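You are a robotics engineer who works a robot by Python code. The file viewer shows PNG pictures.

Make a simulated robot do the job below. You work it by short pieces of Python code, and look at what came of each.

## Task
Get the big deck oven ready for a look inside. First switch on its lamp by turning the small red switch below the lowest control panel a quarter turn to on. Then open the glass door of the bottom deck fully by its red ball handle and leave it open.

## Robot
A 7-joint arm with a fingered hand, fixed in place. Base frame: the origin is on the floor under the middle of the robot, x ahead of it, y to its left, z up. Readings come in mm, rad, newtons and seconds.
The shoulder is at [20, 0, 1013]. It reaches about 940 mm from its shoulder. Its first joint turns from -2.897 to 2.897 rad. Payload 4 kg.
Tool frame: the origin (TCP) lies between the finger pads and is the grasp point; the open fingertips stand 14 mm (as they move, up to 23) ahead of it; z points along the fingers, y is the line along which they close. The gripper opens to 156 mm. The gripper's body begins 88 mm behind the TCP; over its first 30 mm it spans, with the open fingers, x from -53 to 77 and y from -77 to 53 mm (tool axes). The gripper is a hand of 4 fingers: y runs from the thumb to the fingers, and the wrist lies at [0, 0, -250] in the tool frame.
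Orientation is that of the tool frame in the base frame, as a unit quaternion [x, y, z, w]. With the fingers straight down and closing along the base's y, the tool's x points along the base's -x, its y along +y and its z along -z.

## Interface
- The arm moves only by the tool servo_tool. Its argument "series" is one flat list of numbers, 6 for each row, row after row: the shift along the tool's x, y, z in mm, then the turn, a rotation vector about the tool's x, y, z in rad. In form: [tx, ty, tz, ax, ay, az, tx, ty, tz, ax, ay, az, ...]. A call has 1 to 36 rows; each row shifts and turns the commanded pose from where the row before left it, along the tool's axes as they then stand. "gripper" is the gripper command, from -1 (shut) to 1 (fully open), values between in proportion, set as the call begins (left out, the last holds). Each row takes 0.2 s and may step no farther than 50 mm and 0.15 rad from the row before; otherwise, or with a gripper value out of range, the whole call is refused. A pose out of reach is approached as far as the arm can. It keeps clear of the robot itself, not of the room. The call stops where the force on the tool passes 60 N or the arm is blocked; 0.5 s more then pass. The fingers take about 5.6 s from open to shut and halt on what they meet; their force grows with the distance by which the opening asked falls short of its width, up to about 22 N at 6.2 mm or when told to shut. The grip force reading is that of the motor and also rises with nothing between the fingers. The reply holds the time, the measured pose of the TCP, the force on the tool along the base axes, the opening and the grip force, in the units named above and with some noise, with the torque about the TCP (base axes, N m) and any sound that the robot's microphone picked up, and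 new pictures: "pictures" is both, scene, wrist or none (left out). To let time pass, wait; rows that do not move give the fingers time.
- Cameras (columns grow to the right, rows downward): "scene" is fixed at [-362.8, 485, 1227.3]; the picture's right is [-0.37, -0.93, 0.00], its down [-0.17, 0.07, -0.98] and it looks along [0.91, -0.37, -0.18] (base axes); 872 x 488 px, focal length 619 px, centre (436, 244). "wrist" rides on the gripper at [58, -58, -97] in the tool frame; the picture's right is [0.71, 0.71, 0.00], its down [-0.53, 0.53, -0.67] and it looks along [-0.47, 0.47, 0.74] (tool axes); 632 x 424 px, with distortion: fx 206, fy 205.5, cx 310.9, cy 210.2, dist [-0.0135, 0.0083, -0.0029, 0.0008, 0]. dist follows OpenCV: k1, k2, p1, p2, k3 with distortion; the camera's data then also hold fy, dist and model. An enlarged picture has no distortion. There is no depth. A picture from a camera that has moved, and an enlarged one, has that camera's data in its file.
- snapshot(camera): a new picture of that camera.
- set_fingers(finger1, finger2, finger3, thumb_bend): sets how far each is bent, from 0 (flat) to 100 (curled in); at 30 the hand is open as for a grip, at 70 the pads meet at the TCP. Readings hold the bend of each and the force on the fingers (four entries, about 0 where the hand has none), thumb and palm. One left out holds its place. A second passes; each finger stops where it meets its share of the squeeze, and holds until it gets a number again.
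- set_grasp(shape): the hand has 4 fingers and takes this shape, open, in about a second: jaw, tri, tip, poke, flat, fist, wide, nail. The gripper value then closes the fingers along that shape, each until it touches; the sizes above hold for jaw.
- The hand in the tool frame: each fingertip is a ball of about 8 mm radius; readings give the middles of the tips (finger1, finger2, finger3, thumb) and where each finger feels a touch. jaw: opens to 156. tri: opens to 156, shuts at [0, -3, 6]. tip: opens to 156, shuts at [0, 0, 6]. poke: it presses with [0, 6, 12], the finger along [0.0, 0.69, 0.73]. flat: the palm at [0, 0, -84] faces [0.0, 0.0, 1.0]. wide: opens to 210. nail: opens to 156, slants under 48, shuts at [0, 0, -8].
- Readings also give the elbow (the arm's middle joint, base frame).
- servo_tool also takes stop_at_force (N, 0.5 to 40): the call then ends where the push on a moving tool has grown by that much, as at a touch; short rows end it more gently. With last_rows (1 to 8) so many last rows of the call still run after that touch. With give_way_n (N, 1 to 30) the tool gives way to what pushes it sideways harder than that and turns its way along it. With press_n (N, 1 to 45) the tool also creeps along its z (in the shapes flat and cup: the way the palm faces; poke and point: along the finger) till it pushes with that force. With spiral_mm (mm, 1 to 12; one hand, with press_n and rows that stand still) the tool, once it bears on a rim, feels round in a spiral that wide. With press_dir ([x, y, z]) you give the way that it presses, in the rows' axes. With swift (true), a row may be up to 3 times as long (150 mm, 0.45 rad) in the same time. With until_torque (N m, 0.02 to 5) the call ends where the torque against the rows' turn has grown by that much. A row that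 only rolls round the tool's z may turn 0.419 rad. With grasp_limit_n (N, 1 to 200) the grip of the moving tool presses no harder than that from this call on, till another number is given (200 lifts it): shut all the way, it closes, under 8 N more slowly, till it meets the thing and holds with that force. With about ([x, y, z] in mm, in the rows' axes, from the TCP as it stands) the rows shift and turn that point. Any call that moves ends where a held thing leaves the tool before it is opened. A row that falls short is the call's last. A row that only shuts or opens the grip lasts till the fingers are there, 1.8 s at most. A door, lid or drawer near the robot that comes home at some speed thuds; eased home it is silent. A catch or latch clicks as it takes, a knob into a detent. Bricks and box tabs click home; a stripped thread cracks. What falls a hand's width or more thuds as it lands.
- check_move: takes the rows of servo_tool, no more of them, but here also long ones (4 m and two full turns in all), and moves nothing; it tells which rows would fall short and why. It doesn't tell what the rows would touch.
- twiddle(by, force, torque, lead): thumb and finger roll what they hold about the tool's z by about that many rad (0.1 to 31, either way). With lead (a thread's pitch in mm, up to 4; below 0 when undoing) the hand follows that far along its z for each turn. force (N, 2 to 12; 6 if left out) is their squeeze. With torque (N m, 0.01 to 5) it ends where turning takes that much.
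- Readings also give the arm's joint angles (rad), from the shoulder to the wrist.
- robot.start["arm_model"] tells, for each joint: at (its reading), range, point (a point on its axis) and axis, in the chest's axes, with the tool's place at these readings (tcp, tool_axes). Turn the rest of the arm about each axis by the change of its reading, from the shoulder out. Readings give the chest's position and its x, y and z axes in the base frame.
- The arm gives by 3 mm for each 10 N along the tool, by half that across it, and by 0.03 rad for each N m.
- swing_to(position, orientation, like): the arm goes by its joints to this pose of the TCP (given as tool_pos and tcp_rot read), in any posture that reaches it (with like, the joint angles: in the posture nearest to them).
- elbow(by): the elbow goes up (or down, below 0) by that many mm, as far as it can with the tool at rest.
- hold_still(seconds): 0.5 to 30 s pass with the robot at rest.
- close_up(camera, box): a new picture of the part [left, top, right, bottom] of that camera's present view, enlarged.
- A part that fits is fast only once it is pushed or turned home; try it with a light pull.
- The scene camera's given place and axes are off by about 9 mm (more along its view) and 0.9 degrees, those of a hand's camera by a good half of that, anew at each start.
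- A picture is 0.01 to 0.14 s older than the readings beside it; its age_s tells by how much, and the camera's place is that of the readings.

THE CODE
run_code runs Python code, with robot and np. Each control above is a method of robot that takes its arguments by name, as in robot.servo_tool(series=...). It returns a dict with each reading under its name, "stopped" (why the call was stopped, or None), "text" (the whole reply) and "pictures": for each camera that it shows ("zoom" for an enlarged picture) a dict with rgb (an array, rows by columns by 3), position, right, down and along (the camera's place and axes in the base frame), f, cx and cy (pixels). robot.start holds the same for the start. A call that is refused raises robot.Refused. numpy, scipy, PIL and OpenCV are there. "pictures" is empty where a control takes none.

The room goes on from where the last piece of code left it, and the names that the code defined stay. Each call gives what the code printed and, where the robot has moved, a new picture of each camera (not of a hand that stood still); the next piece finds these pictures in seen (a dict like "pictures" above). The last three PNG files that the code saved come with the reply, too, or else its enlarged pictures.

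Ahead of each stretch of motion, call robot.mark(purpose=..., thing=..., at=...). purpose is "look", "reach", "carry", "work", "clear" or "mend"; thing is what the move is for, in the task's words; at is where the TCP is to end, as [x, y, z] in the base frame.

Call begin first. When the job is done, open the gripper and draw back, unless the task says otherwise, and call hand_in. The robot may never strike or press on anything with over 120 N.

Request:
begin()

```text
The code runs in /workdir/runs/start0.
clock: 0.0
tool_pos: [325.4, 77.2, 1263.3]
tcp_rot: [0.0, 1.0, 0.001, 0.001]
ft_force: [-0.5, -0.5, -0.6]
ft_torque: [-0.02, -0.01, 0.0]
gripper_width: 155.8
grasp_force: 0.1
shape: jaw
bend: [30.0, 30.0, 30.0, 30.0]
finger forces: [0.0, 0.1, 0.0, 0.0, 0.1, 0.1]
fingertips: [[85.8, -0.1, 5.8], [0.1, 85.9, 5.9], [-85.9, 0.3, 6.3], [-0.5, -85.1, 5.9]]
joint angles: [1.087, -0.318, 0.937, 1.316, -2.861, -2.002, 1.515]
elbow: [11.2, 84.1, 1328.7]
chest position: [0.2, 0.5, 1014.2]
chest axes: [[1.0, -0.0002, 0.0], [0.0002, 1.0, 0.0], [0.0, 0.0, 1.0]]
at 0 s; pictures: scene, wrist
```

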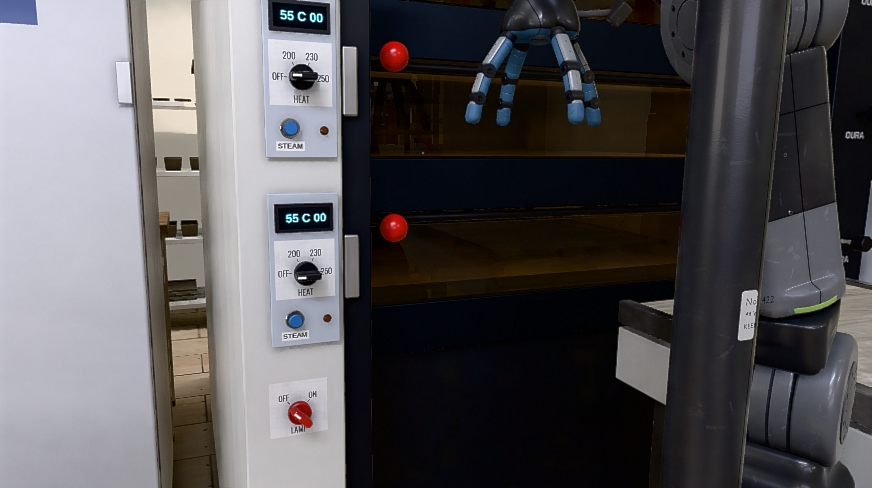

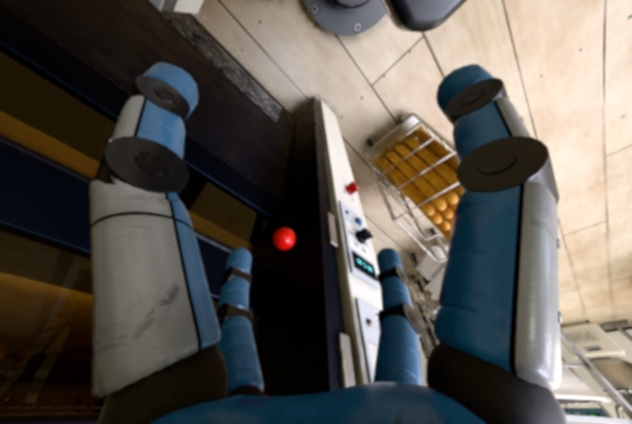

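```python
import json
from PIL import Image
s=robot.start
for k,v in s.items():
    if k not in('pictures','text'): print(k, v)
for k,p in s['pictures'].items():
    print(k,{a:b for a,b in p.items() if a!='rgb'})
z1=robot.close_up(camera='scene',box=[250,365,350,450])
z2=robot.close_up(camera='scene',box=[330,140,530,330])
z3=robot.close_up(camera='wrist',box=[260,150,400,290])
for i,z in enumerate([z1,z2,z3]):
    p=z['pictures']['zoom']; print({a:b for a,b in p.items() if a!='rgb'},p['rgb'].shape)
    Image.fromarray(p['rgb']).save(f'z{i}.png')
```

```text
stopped None
clock 0.0
tool_pos [325.4, 77.2, 1263.3]
tcp_rot [0.0, 1.0, 0.001, 0.001]
ft_force [-0.5, -0.5, -0.6]
ft_torque [-0.02, -0.01, 0.0]
gripper_width 155.8
grasp_force 0.1
shape jaw
bend [30.0, 30.0, 30.0, 30.0]
finger forces [0.0, 0.1, 0.0, 0.0, 0.1, 0.1]
fingertips [[85.8, -0.1, 5.8], [0.1, 85.9, 5.9], [-85.9, 0.3, 6.3], [-0.5, -85.1, 5.9]]
joint angles [1.087, -0.318, 0.937, 1.316, -2.861, -2.002, 1.515]
elbow [11.2, 84.1, 1328.7]
chest position [0.2, 0.5, 1014.2]
chest axes [[1.0, -0.0002, 0.0], [0.0002, 1.0, 0.0], [0.0, 0.0, 1.0]]
arm_model {'at': [1.08804, -0.31765, 0.93707, 1.31598, -2.86007, -2.00137, 1.51564], 'range': [[-2.86234, 2.86234], [-1.46608, 2.05949], [-2.56563, 2.56563], [0.03491, 2.56563], [-2.86234, 2.86234], [-2.00713, 0.95993], [-3.00197, 3.00197]], 'point': [[20.0, 0.0, -164.7], [20.0, 0.0, 0.0], [5.8, 27.0, 92.8], [9.1, 85.5, 316.3], [100.4, 90.8, 397.6], [325.1, 78.3, 501.3], [325.2, 78.3, 431.3]], 'axis': [[0.0, 0.0, -1.0], [0.8857, 0.4642, 0.0], [-0.145, 0.2767, 0.95], [0.1691, 0.9529, -0.2517], [0.9068, -0.0504, 0.4185], [-0.0552, -0.9985, -0.0006], [0.0013, 0.0006, -1.0]], 'slides': [False, False, False, False, False, False, False], 'tcp': [325.4, 78.4, 250.9], 'tool_axes': [[-1.0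, 0.0, -0.0013], [0.0, 1.0, 0.0006], [0.0013, 0.0006, -1.0]]}
scene {'position': array([-362.8,  485. , 1227.3]), 'right': array([-0.3749, -0.9271,  0.    ]), 'down': array([-0.1659,  0.0671, -0.9839]), 'along': array([ 0.9121, -0.3688, -0.179 ]), 'f': 619.4, 'cx': 436.0, 'cy': 244.0, 'age_s': 0.07}
wrist {'position': array([ 266.7,   19. , 1361.4]), 'right': array([-0.7084,  0.7058, -0.0008]), 'down': array([0.5239, 0.5265, 0.6696]), 'along': array([ 0.4731,  0.474 , -0.7427]), 'f': 206.0, 'cx': 310.9, 'cy': 210.2, 'fy': 205.5, 'dist': array([-0.0135,  0.0083, -0.0029,  0.0008,  0.    ]), 'model': 'radial', 'age_s': 0.054}
{'position': array([-362.8,  485. , 1227.3]), 'right': array([-0.3749, -0.9271,  0.    ]), 'down': array([-0.1659,  0.0671, -0.9839]), 'along': array([ 0.9121, -0.3688, -0.179 ]), 'f': 3555.9, 'cx': 1216.8, 'cy': -694.7, 'age_s': 0.07} (488, 872, 3)
{'position': array([-362.8,  485. , 1227.3]), 'right': array([-0.3749, -0.9271,  0.    ]), 'down': array([-0.1659,  0.0671, -0.9839]), 'along': array([ 0.9121, -0.3688, -0.179 ]), 'f': 1590.8, 'cx': 451.4, 'cy': 267.1, 'age_s': 0.07} (488, 872, 3)
{'position': array([ 266.7,   19. , 1361.4]), 'right': array([-0.7084,  0.7058, -0.0008]), 'down': array([0.5239, 0.5265, 0.6696]), 'along': array([ 0.4731,  0.474 , -0.7427]), 'f': 616.0, 'cx': 258.7, 'cy': 180.2, 'age_s': 0.054} (421, 632, 3)
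at 0 s; pictures: z0.png, z1.png, z2.png
```

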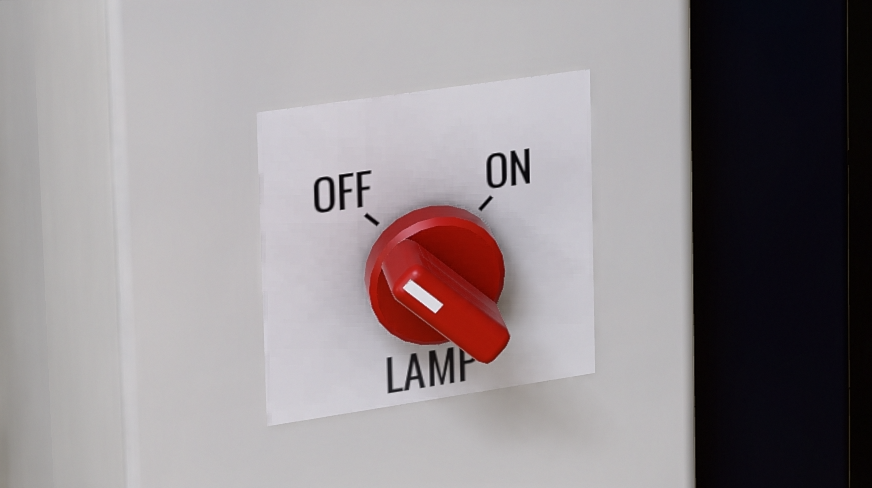

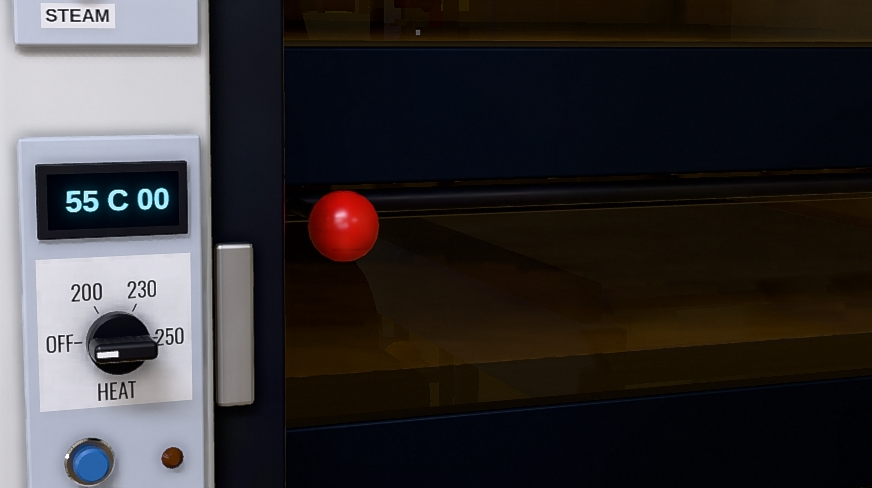

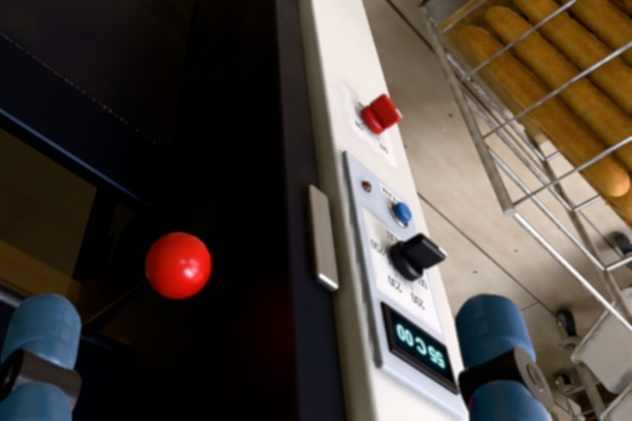

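```python
import cv2
from scipy.spatial.transform import Rotation as R
def ray(p,u,v):
    if 'dist' in p and p.get('dist') is not None:
        K=np.array([[p['f'],0,p['cx']],[0,p.get('fy',p['f']),p['cy']],[0,0,1]])
        x,y=cv2.undistortPoints(np.array([[[u,v]]],float),K,np.array(p['dist']))[0,0]
    else:
        x=(u-p['cx'])/p['f'];y=(v-p['cy'])/p['f']
    d=x*np.array(p['right'])+y*np.array(p['down'])+np.array(p['along'])
    return np.array(p['position'],float),d/np.linalg.norm(d)
def tri(*rays):
    A=np.zeros((3,3));b=np.zeros(3)
    for o,d in rays:
        M=np.eye(3)-np.outer(d,d);A+=M;b+=M@o
    X=np.linalg.solve(A,b)
    return X,[float(np.linalg.norm(np.cross(X-o,d))) for o,d in rays]
def proj(p,X):
    d=np.array(X,float)-p['position'];c=np.array([d@p['right'],d@p['down'],d@p['along']])
    if 'dist' in p:
        K=np.array([[p['f'],0,p['cx']],[0,p.get('fy',p['f']),p['cy']],[0,0,1]])
        return cv2.projectPoints(c[None],np.zeros(3),np.zeros(3),K,np.array(p['dist']))[0].ravel()
    return np.array([p['cx']+p['f']*c[0]/c[2],p['cy']+p['f']*c[1]/c[2]])
def bright(rgb,g=0.45): return (255*(rgb/255.)**g).astype(np.uint8)
Z1,Z2,Z3=[z['pictures']['zoom'] for z in (z1,z2,z3)]
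S0=s['pictures']['scene'];W0=s['pictures']['wrist']
print('ball',tri(ray(Z2,343.5,226),ray(Z3,178,265.5)))
print('switch',tri(ray(Z1,436,280),ray(Z3,374,119)))
print('switch tip',tri(ray(Z1,452,315),ray(Z3,393,108)))
print('steam',tri(ray(Z2,91,464),ray(Z3,404,212)))
print('led',tri(ray(Z2,172,458),ray(Z3,367,186)))
print('heat',tri(ray(Z2,126,351),ray(Z3,433,245)))
print('plate TR',tri(ray(Z1,590,70),ray(Z3,347,120)))
Image.fromarray(bright(S0['rgb'])).resize((1744,976),Image.LANCZOS).save('a.png')
Image.fromarray(bright(W0['rgb'])).resize((1264,848),Image.LANCZOS).save('b.png')
Image.fromarray(bright(Z2['rgb'])).save('c.png')
```

```text
ball (array([ 526.00070192,  200.46575049, 1088.80247608]), [8.211097563204298, 8.211097563204266])
switch (array([446.08295081, 363.77110551, 849.02697043]), [5.2622226665631215, 5.262222666563145])
switch tip (array([423.14185534, 364.42738535, 850.95552713]), [5.814349058901904, 5.814349058901761])
steam (array([439.45781773, 365.48351413, 985.29489147]), [6.204387039010759, 6.204387039010714])
led (array([444.78044922, 322.50196336, 981.74414288]), [6.112312185837629, 6.112312185837857])
heat (array([ 415.0655405 ,  349.34590745, 1048.98435732]), [5.944753179684043, 5.944753179684045])
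plate TR (array([451.80116091, 321.49631303, 891.23729543]), [1.9825081304075234, 1.9825081304077528])
at 0 s; pictures: a.png, b.png, c.png
```

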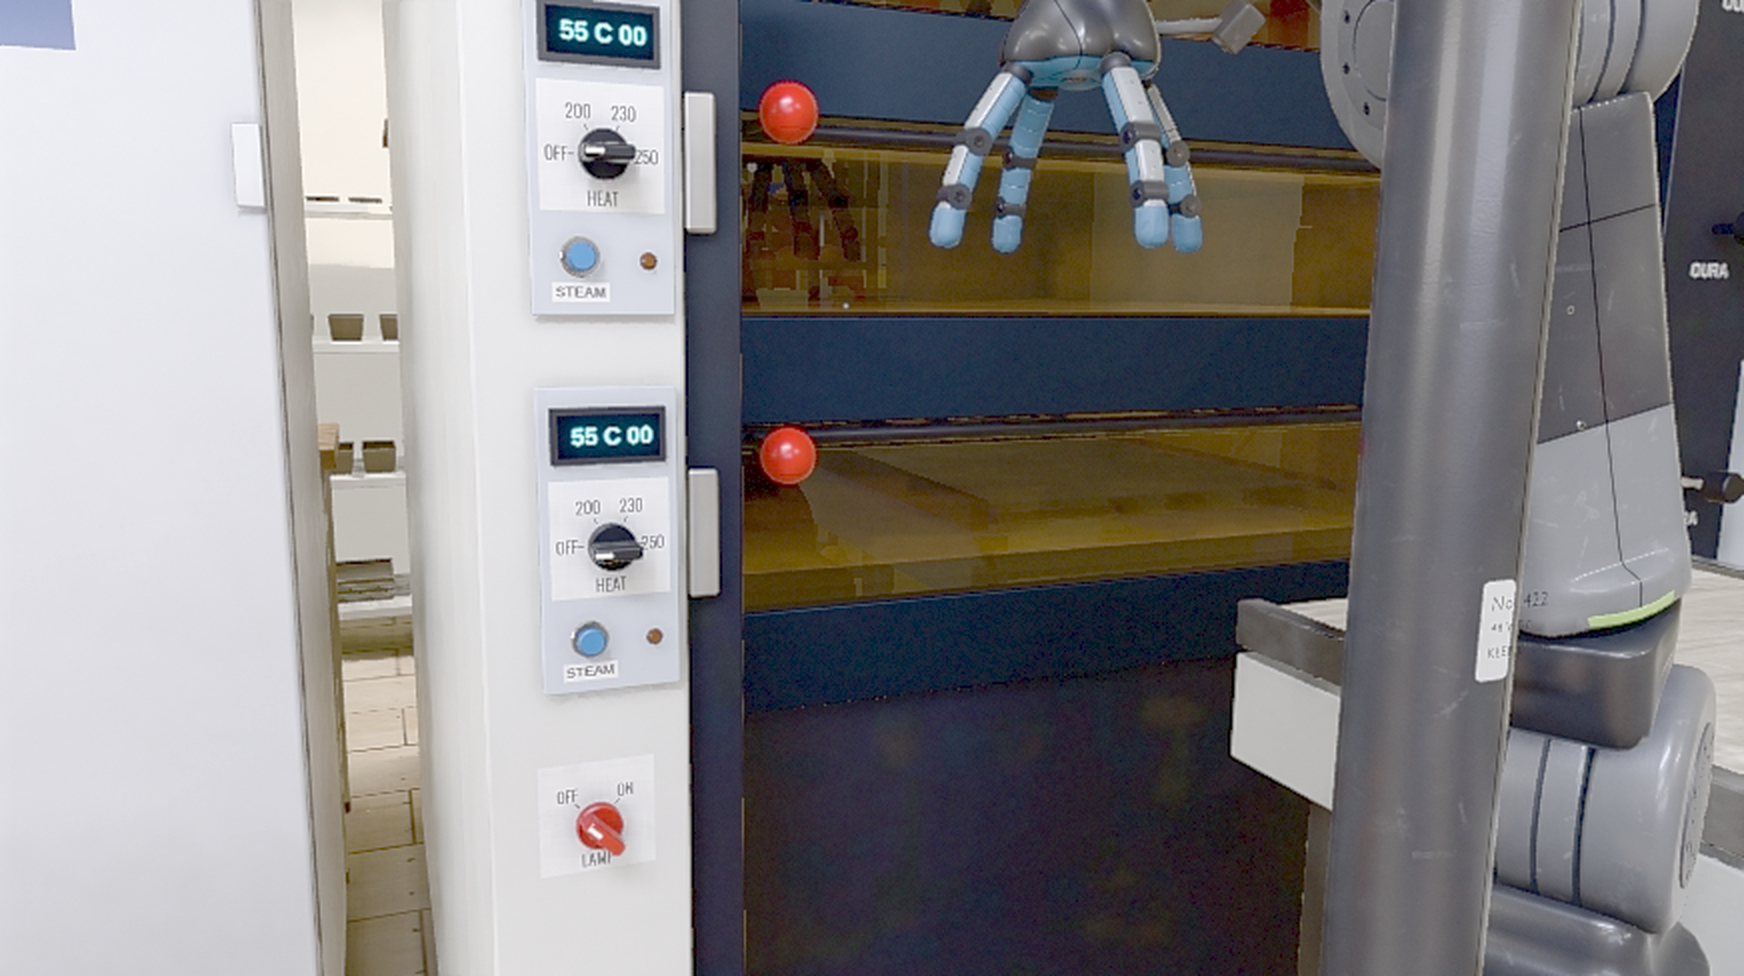

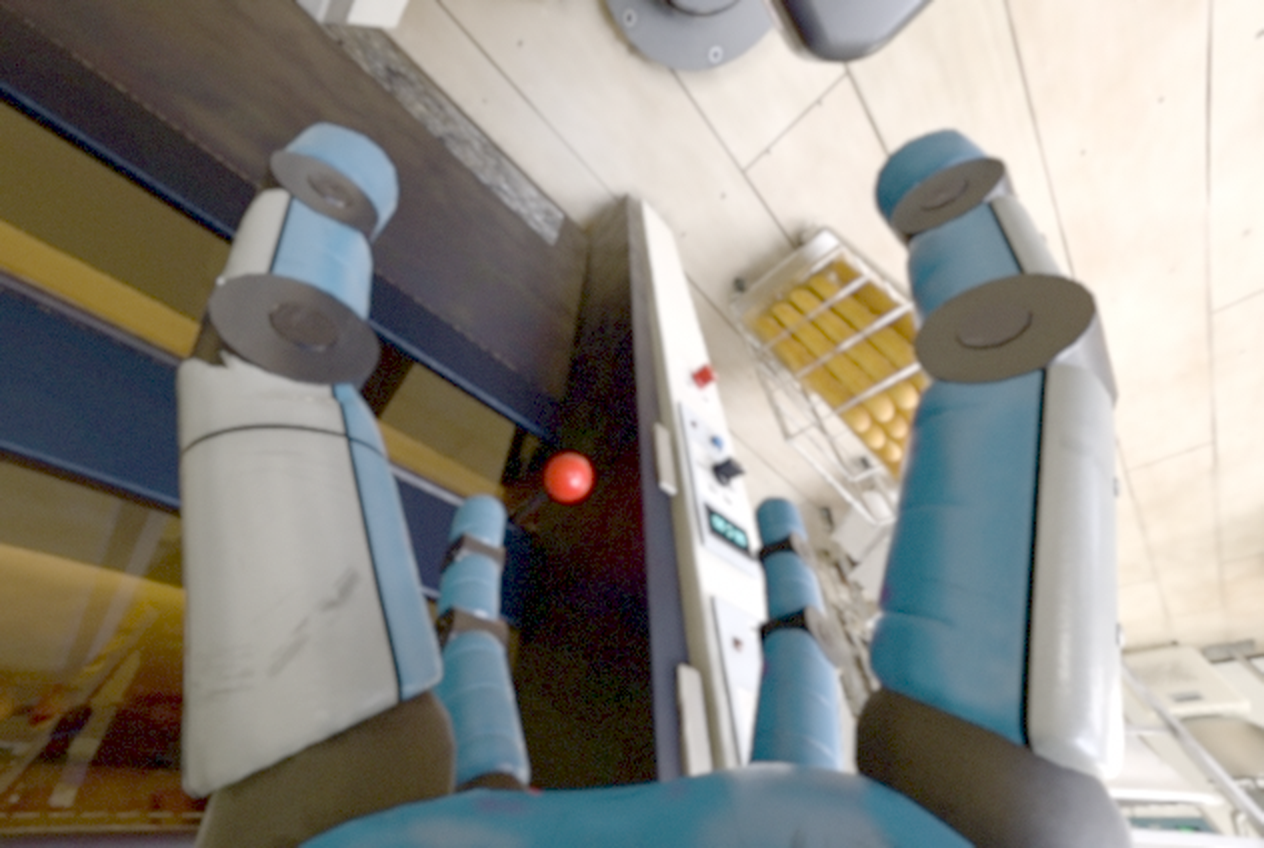

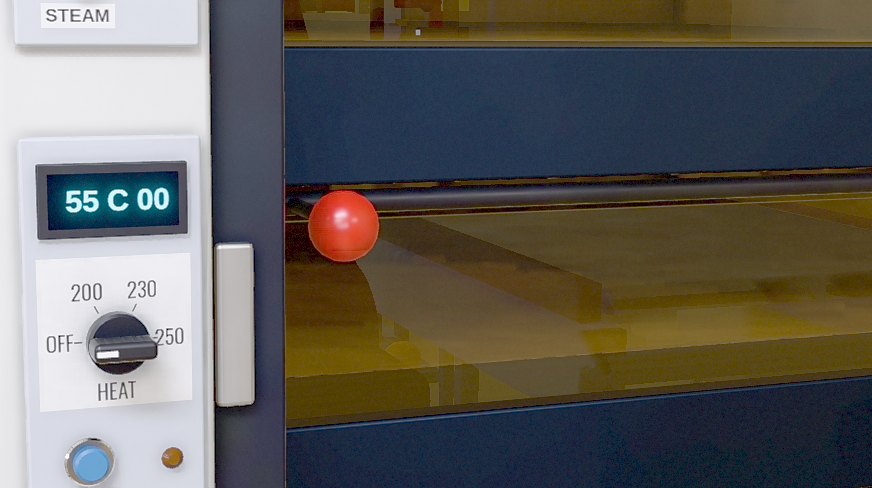

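```python
def avgzoom(cam,box,n=6):
    ps=[robot.close_up(camera=cam,box=box)['pictures']['zoom'] for _ in range(n)]
    p=dict(ps[0]);p['rgb']=np.mean([q['rgb'].astype(float) for q in ps],0);return p
A=avgzoom('wrist',[215,190,335,290]);Image.fromarray(bright(A['rgb'],0.35)).resize((1264,842),Image.LANCZOS).save('a.png')
B=avgzoom('scene',[355,190,455,250]);Image.fromarray(bright(B['rgb'],0.35)).save('b.png')
C=avgzoom('scene',[440,20,640,140],2);Image.fromarray(bright(C['rgb'],0.7)).save('c.png')
print(robot.snapshot(camera='scene')['text'])
```

```text
taken
at 0 s; pictures: a.png, b.png, c.png
```

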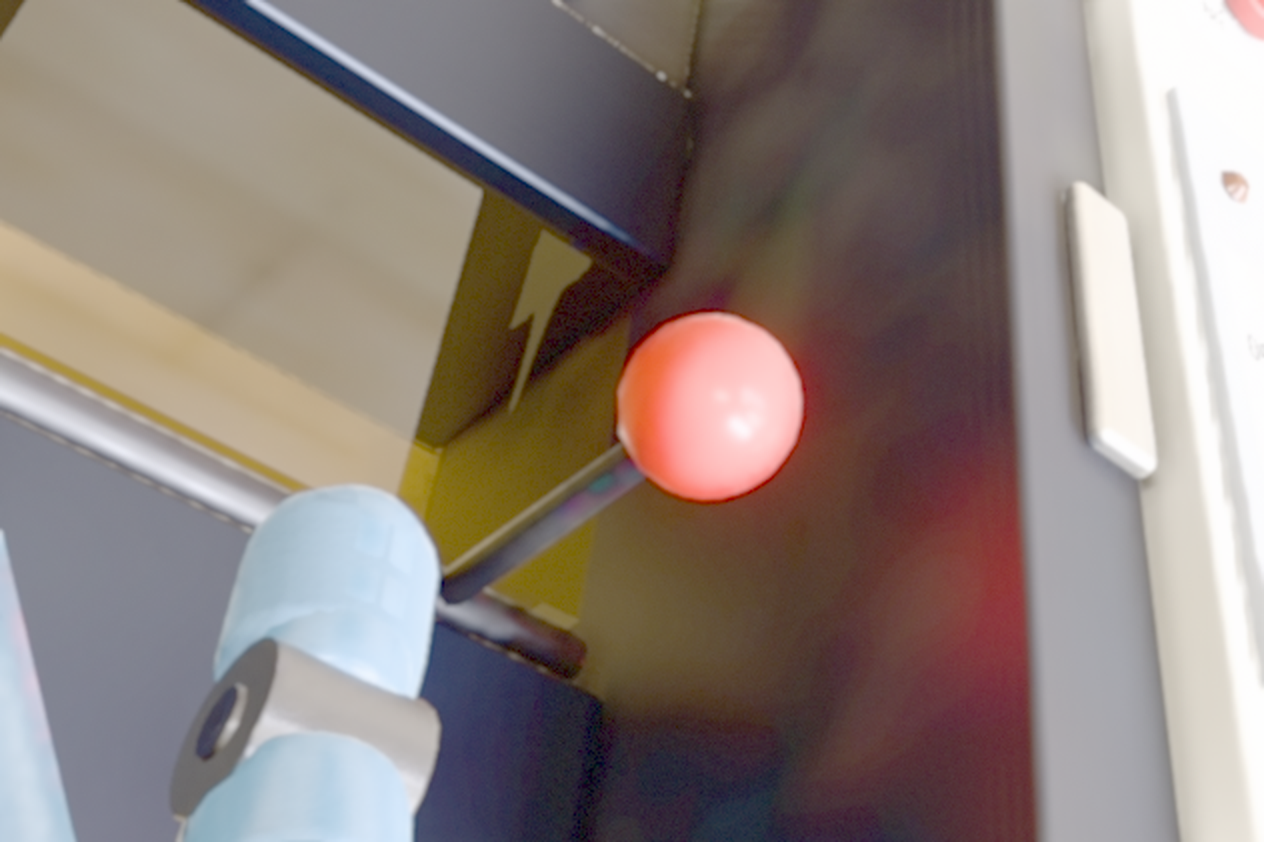

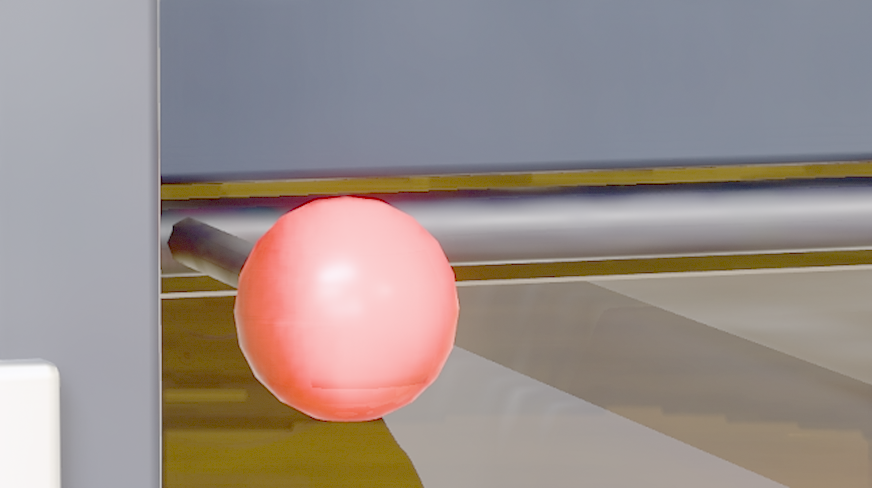

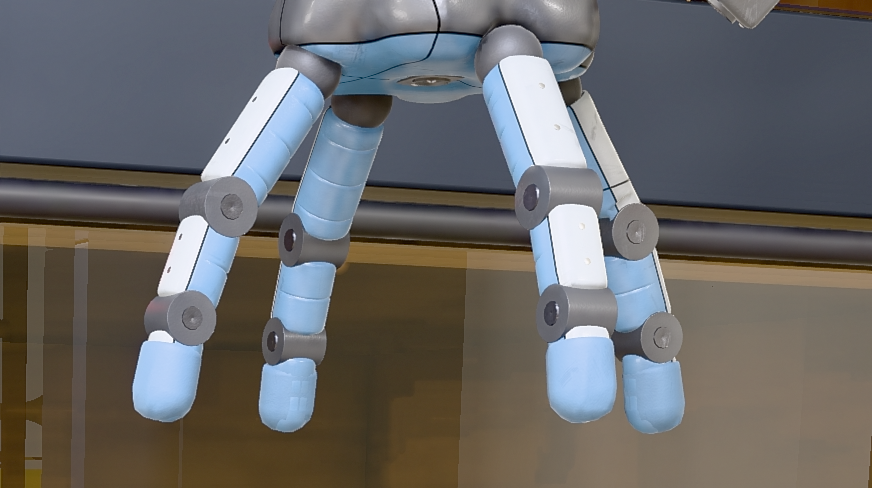

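```python
def pose(r): return np.array(r['tool_pos'],float),R.from_quat(r['tcp_rot'])
P0,R0=pose(s)
tips=P0+R0.apply(s['fingertips'])
for t in tips: print(t.round(1),proj(C,t).round(1), proj(W0,t).round(1))
print('ball',tri(ray(B,346,309),ray(A,711/2,405/2)))
print('lever base',tri(ray(B,181,241),ray(A,452/2,586/2)))
# ball radius
print(111.5/B['f'], 47/A['f'])
# line directions: scene lines assumed horizontal
def hdir(p,a,b):
    n=np.cross(ray(p,*a)[1],ray(p,*b)[1]);d=np.cross(n,[0,0,1]);d/=np.linalg.norm(d)
    if d[1]<0:d=-d
    return d.round(4),np.degrees(np.arctan2(-d[0],d[1])).round(2)
print(hdir(Z2,(287,429),(871,376)))
print(hdir(Z1,(268,424),(594,373)))
print(hdir(A,(250/2,0),(650/2,252/2)))
print(hdir(W0,(0,87/2),(551/2,440/2)))
D=avgzoom('scene',[360,0,700,340],1);Image.fromarray(bright(D['rgb'],0.6)).resize((1744,976),Image.LANCZOS).save('a.png')
E=avgzoom('wrist',[320,160,390,230],3);Image.fromarray(bright(E['rgb'],1.2)).resize((1264,842),Image.LANCZOS).save('b.png')
F=avgzoom('scene',[275,390,325,440],3);Image.fromarray(bright(F['rgb'],0.8)).save('c.png')
```

```text
[ 239.6   77.1 1257.3] [565.5 342.1] [445.8  90.9]
[ 325.3  163.1 1257.6] [150.6 348.2] [382.4 254. ]
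[ 411.3   77.5 1257.2] [272.3 362.9] [238.7 253.5]
[ 325.9   -7.9 1257.2] [635.3 357.5] [176.2  92.8]
ball (array([ 525.35902597,  200.65645596, 1088.80071824]), [8.061841314477643, 8.061841314477649])
lever base (array([ 632.74568891,  200.69315554, 1087.84912155]), [8.052815505452658, 8.052815505452807])
0.022133995037220845 0.05467023380248924
(array([ 0.0599,  0.9982, -0.    ]), np.float64(-3.43))
(array([ 0.0479,  0.9989, -0.    ]), np.float64(-2.75))
(array([-0.0105,  0.9999, -0.    ]), np.float64(0.6))
(array([-0.001,  1.   , -0.   ]), np.float64(0.06))
at 0 s; pictures: a.png, b.png, c.png
```

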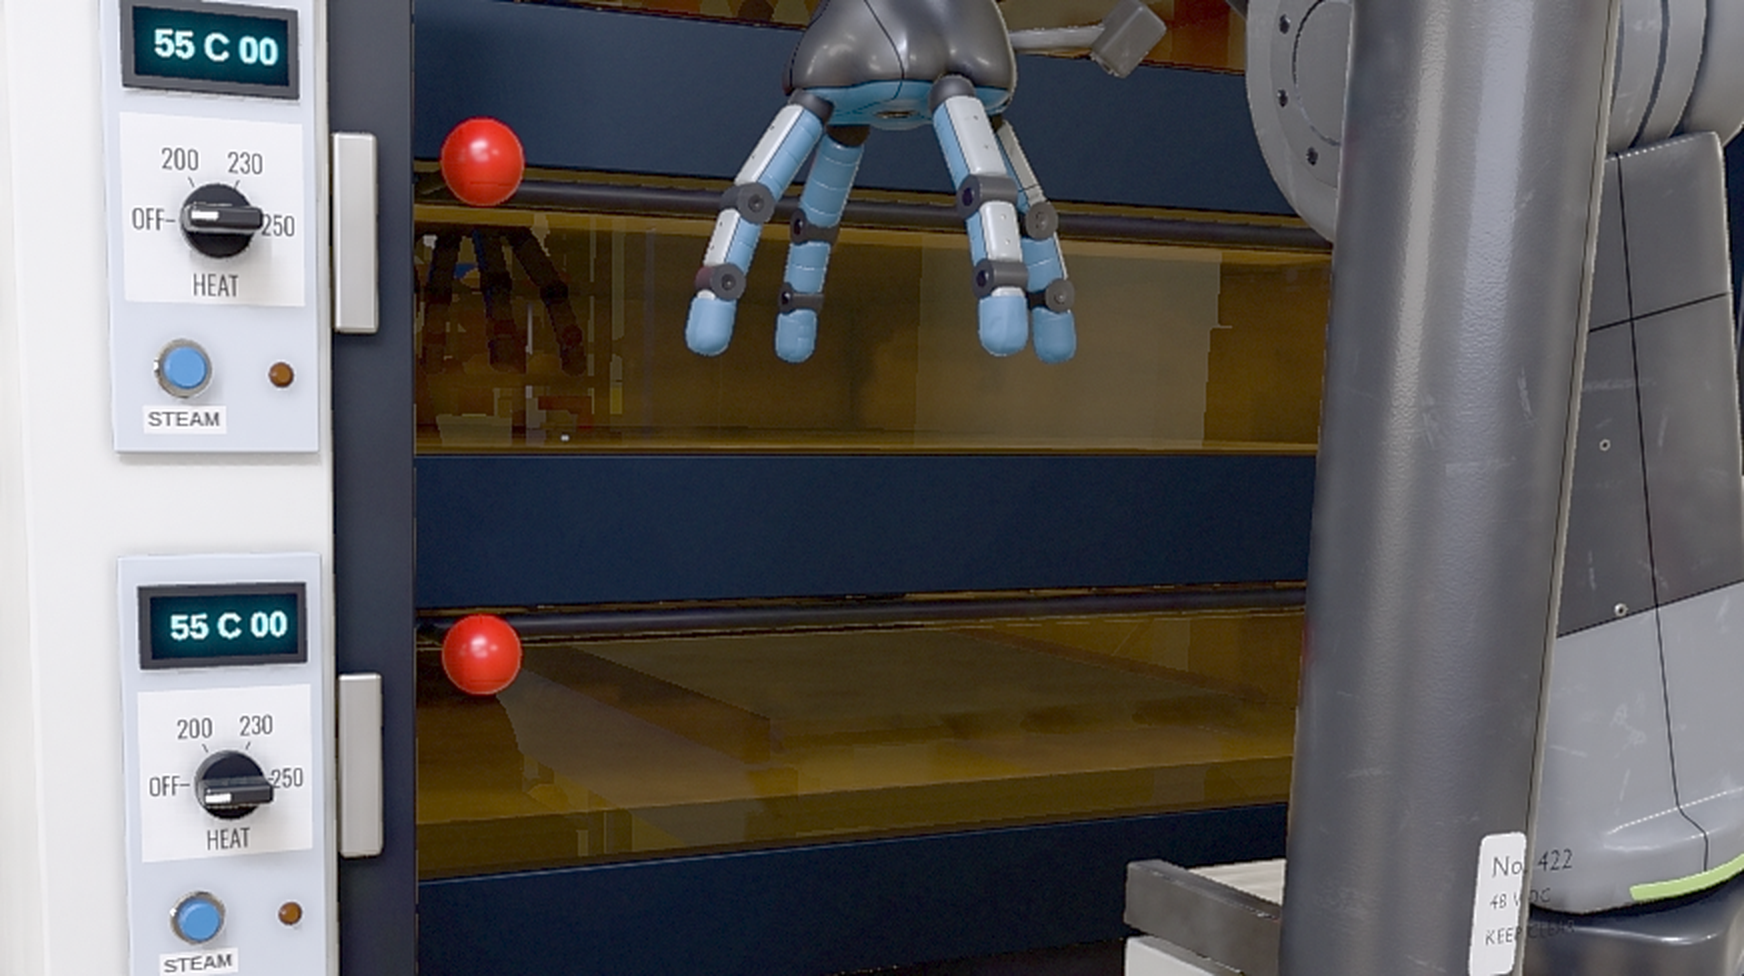

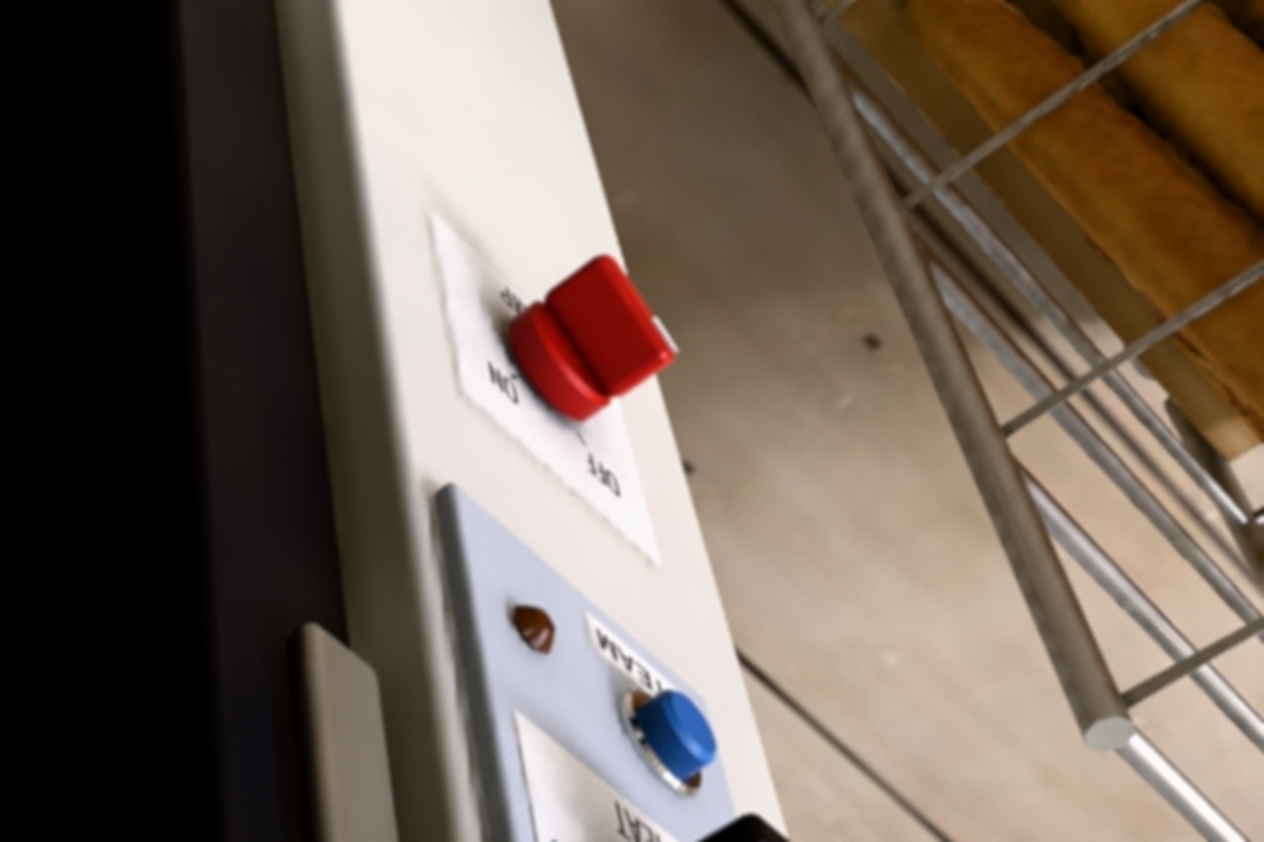

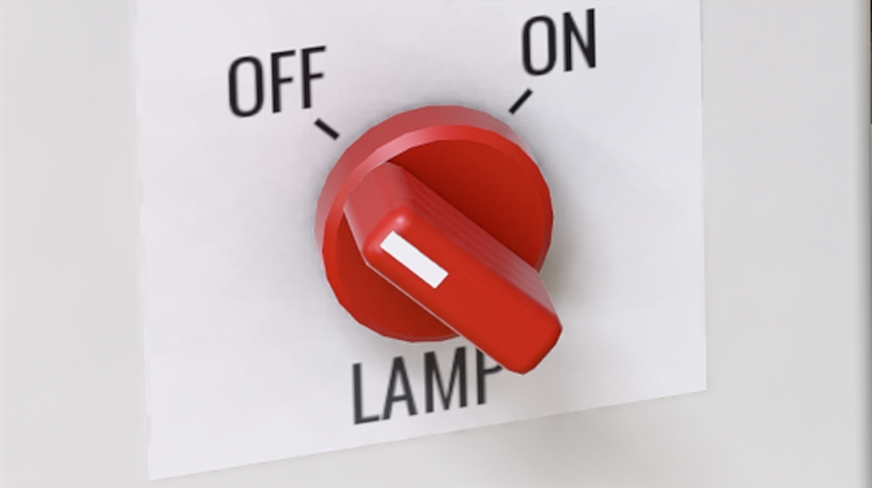

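```python
from scipy.optimize import least_squares
def corr(p,c):
    # c: 3 shift (cam axes), 3 rot (cam axes)
    M=np.array([p['right'],p['down'],p['along']]).T
    U,_,Vt=np.linalg.svd(M);M=U@Vt
    q=dict(p);q['position']=np.array(p['position'])+M@c[:3];M2=M@R.from_rotvec(c[3:]).as_matrix()
    q['right'],q['down'],q['along']=M2.T;return q
def isscene(p): return abs(p['position'][0]+362.8)<1
pts={
'ball':[(B,346,309),(A,711/2,405/2)],
'lever':[(B,181,241),(A,452/2,586/2)],
'plTR':[(Z1,590,70),(E,461/2,394/2)],
'plTL':[(Z1,257,113),(E,659/2,566/2)],
'plBR':[(Z1,595,373),(E,430/2,212/2)],
'mark':[(F,413,260),(E,666/2,335/2)],
'steam':[(Z2,91,465),(E,690/2,726/2)],
'led':[(Z2,172,458),(E,537/2,628/2)],
'hTL':[(Z2,217,245),(A,1155/2,468/2)],
'hBR':[(Z2,252,405),(A,1075/2,182/2)],
}
tipobs=[(tips[0],C,581.5,395),(tips[1],C,163,394),(tips[2],C,286,409),(tips[3],C,654,409)]
vlines=[(Z1,(690,0),(695,487)),(D,(413/2,0),(416/2,880/2)),(S0,(261/2,0),(322/2,975/2)),(A,(997/2,0),(1038/2,841/2))]
hlines=[(Z2,(287,429),(871,376)),(Z1,(268,424),(594,373)),(A,(250/2,0),(650/2,252/2)),(W0,(0,87/2),(551/2,440/2)),(D,(416/2,455/2),(1315/2,455/2)),(C,(0,161),(871,218))]
def solve(verbose=True):
    names=list(pts)
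    X0=[tri(*[ray(*o) for o in pts[n]])[0] for n in names]
    def cc(p,x): return corr(p,x[:6] if isscene(p) else x[6:12])
    def res(x):
        r=list(x[:3]/[6,6,10])+list(x[3:6]/0.012)+list(x[6:9]/3.5)+list(x[9:12]/0.007)
        for i,n in enumerate(names):
            X=x[13+3*i:16+3*i]
            for p,u,v in pts[n]:
                sg=0.0007 if isscene(p) else 0.002
                r+=list((proj(cc(p,x),X)-[u,v])/p['f']/sg)
        for X,p,u,v in tipobs:
            r+=list((proj(cc(p,x),X)-[u,v])/p['f']/(1.2/np.linalg.norm(X-p['position'])))
        for L,d in((vlines,[0,0,1]),(hlines,[-np.sin(x[12]),np.cos(x[12]),0])):
            for p,a,b in L:
                q=cc(p,x);n=np.cross(ray(q,*a)[1],ray(q,*b)[1])
                r.append(n@d/(1.5/p['f']))
        return np.array(r)
    o=least_squares(res,np.r_[np.zeros(13),np.ravel(X0)],x_scale='jac',loss='soft_l1')
    x=o.x;cov=np.linalg.inv(o.jac.T@o.jac);sd=np.sqrt(np.diag(cov))
    out={n:x[13+3*i:16+3*i] for i,n in enumerate(names)}
    if verbose:
        print('scene',x[:3].round(1),np.degrees(x[3:6]).round(2),'wrist',x[6:9].round(1),np.degrees(x[9:12]).round(2),'yaw',np.degrees(x[12]).round(2))
        for i,n in enumerate(names):print(n,out[n].round(1),sd[13+3*i:16+3*i].round(1))
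        print(res(x).round(1))
    return x,out
xc,PT=solve()
def cam(p): return corr(p,xc[:6] if isscene(p) else xc[6:12])
def onplane(p,u,v,ax,val):
    o,d=ray(cam(p),u,v);return o+d*(val-o[ax])/d[ax]
for uv in [(730,305),(825,228),(740,285),(810,237),(826,517)]: print(onplane(W0,uv[0]/2,uv[1]/2,2,40).round(0),onplane(W0,uv[0]/2,uv[1]/2,2,800).round(0))
```

```text
scene [ 0.5 -5.   6.6] [ 0.69 -0.15 -0.85] wrist [-0.4 -2.9 -1.5] [0.13 0.06 0.05] yaw 0.24
ball [ 519.6  198.7 1098.8] [5.  2.2 2.1]
lever [ 625.6  199.4 1097.8] [6.4 2.5 2.6]
plTR [448.3 317.8 906.4] [5.  2.5 4. ]
plTL [448.9 395.  905.9] [5.3 2.9 4.1]
plBR [447.9 318.  829.3] [5.1 2.5 4.9]
mark [416.5 363.4 870.2] [5.  2.7 4.4]
steam [434.  360.2 994.5] [4.9 2.6 3. ]
led [440.4 317.6 992.3] [4.8 2.4 3. ]
hTL [ 460.   287.9 1100.5] [4.7 2.3 2. ]
hBR [ 461.7  269.2 1011.6] [4.8 2.2 2.8]
[ 0.1 -0.8  0.7  1.  -0.2 -1.2 -0.1 -0.8 -0.4  0.3  0.2  0.1 -0.1 -0.1
 -0.  -0.1  0.3  0.4  0.1  0.7 -0.1 -0.1 -0.  -0.2  0.3  0.3  0.2  1.3
 -0.3 -0.2 -0.1 -0.8  0.   0.   0.   0.1 -0.  -0.  -0.  -0.  -0.  -0.
 -0.  -0.1 -0.1 -0.2 -0.1 -0.3 -0.1 -0.1 -0.1 -0.3  0.2 -0.1  0.4 -0.
  0.2 -0.  -0.5  0.1  0.2 -0.   0.6  0.3 -0.1  1.1  0.8 -0.2 -0.5 -0. ]
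[460. 741.  40.] [348. 324. 800.]
[110. 736.  40.] [199. 322. 800.]
[395. 705.  40.] [320. 309. 800.]
[155. 728.  40.] [218. 319. 800.]
[ 813. 2157.   40.] [498. 925. 800.]
at 0 s; pictures: none, as the robot has not moved
```

```python
G=avgzoom('scene',[365,265,465,325],3);Image.fromarray(bright(G['rgb'],0.6)).save('a.png')
H=avgzoom('scene',[365,30,465,170],3);Image.fromarray(bright(H['rgb'],0.5)).resize((1744,976),Image.LANCZOS).save('b.png')
I=avgzoom('wrist',[0,20,110,424],3);Image.fromarray(bright(I['rgb'],0.5)).resize((1264,842),Image.LANCZOS).save('c.png')
for uv in [(363,250),(402,207),(563,328),(523,375)]: print(onplane(F,*uv,0,418).round(1))
for uv in [(322,240),(553,222),(440,125),(430,342)]: print(onplane(F,*uv,0,439).round(1))
print(onplane(Z2,285,300,0,468).round(1))
for uv in [(600,700),(665,268),(690,95)]: print(onplane(A,uv[0]/2,uv[1]/2,1,246).round(1))
```

```text
[418.  369.8 871.9]
[418.  364.5 877.2]
[418.  343.3 856.4]
[418.  348.9 850.5]
[439.  372.2 864.5]
[439.  340.7 862.2]
[439.  355.9 878.8]
[439.  357.9 847.2]
[ 468.   248.6 1067.1]
[ 619.3  246.  1113.4]
[621.9 246.  949.1]
[624.1 246.  855. ]
at 0 s; pictures: a.png, b.png, c.png
```

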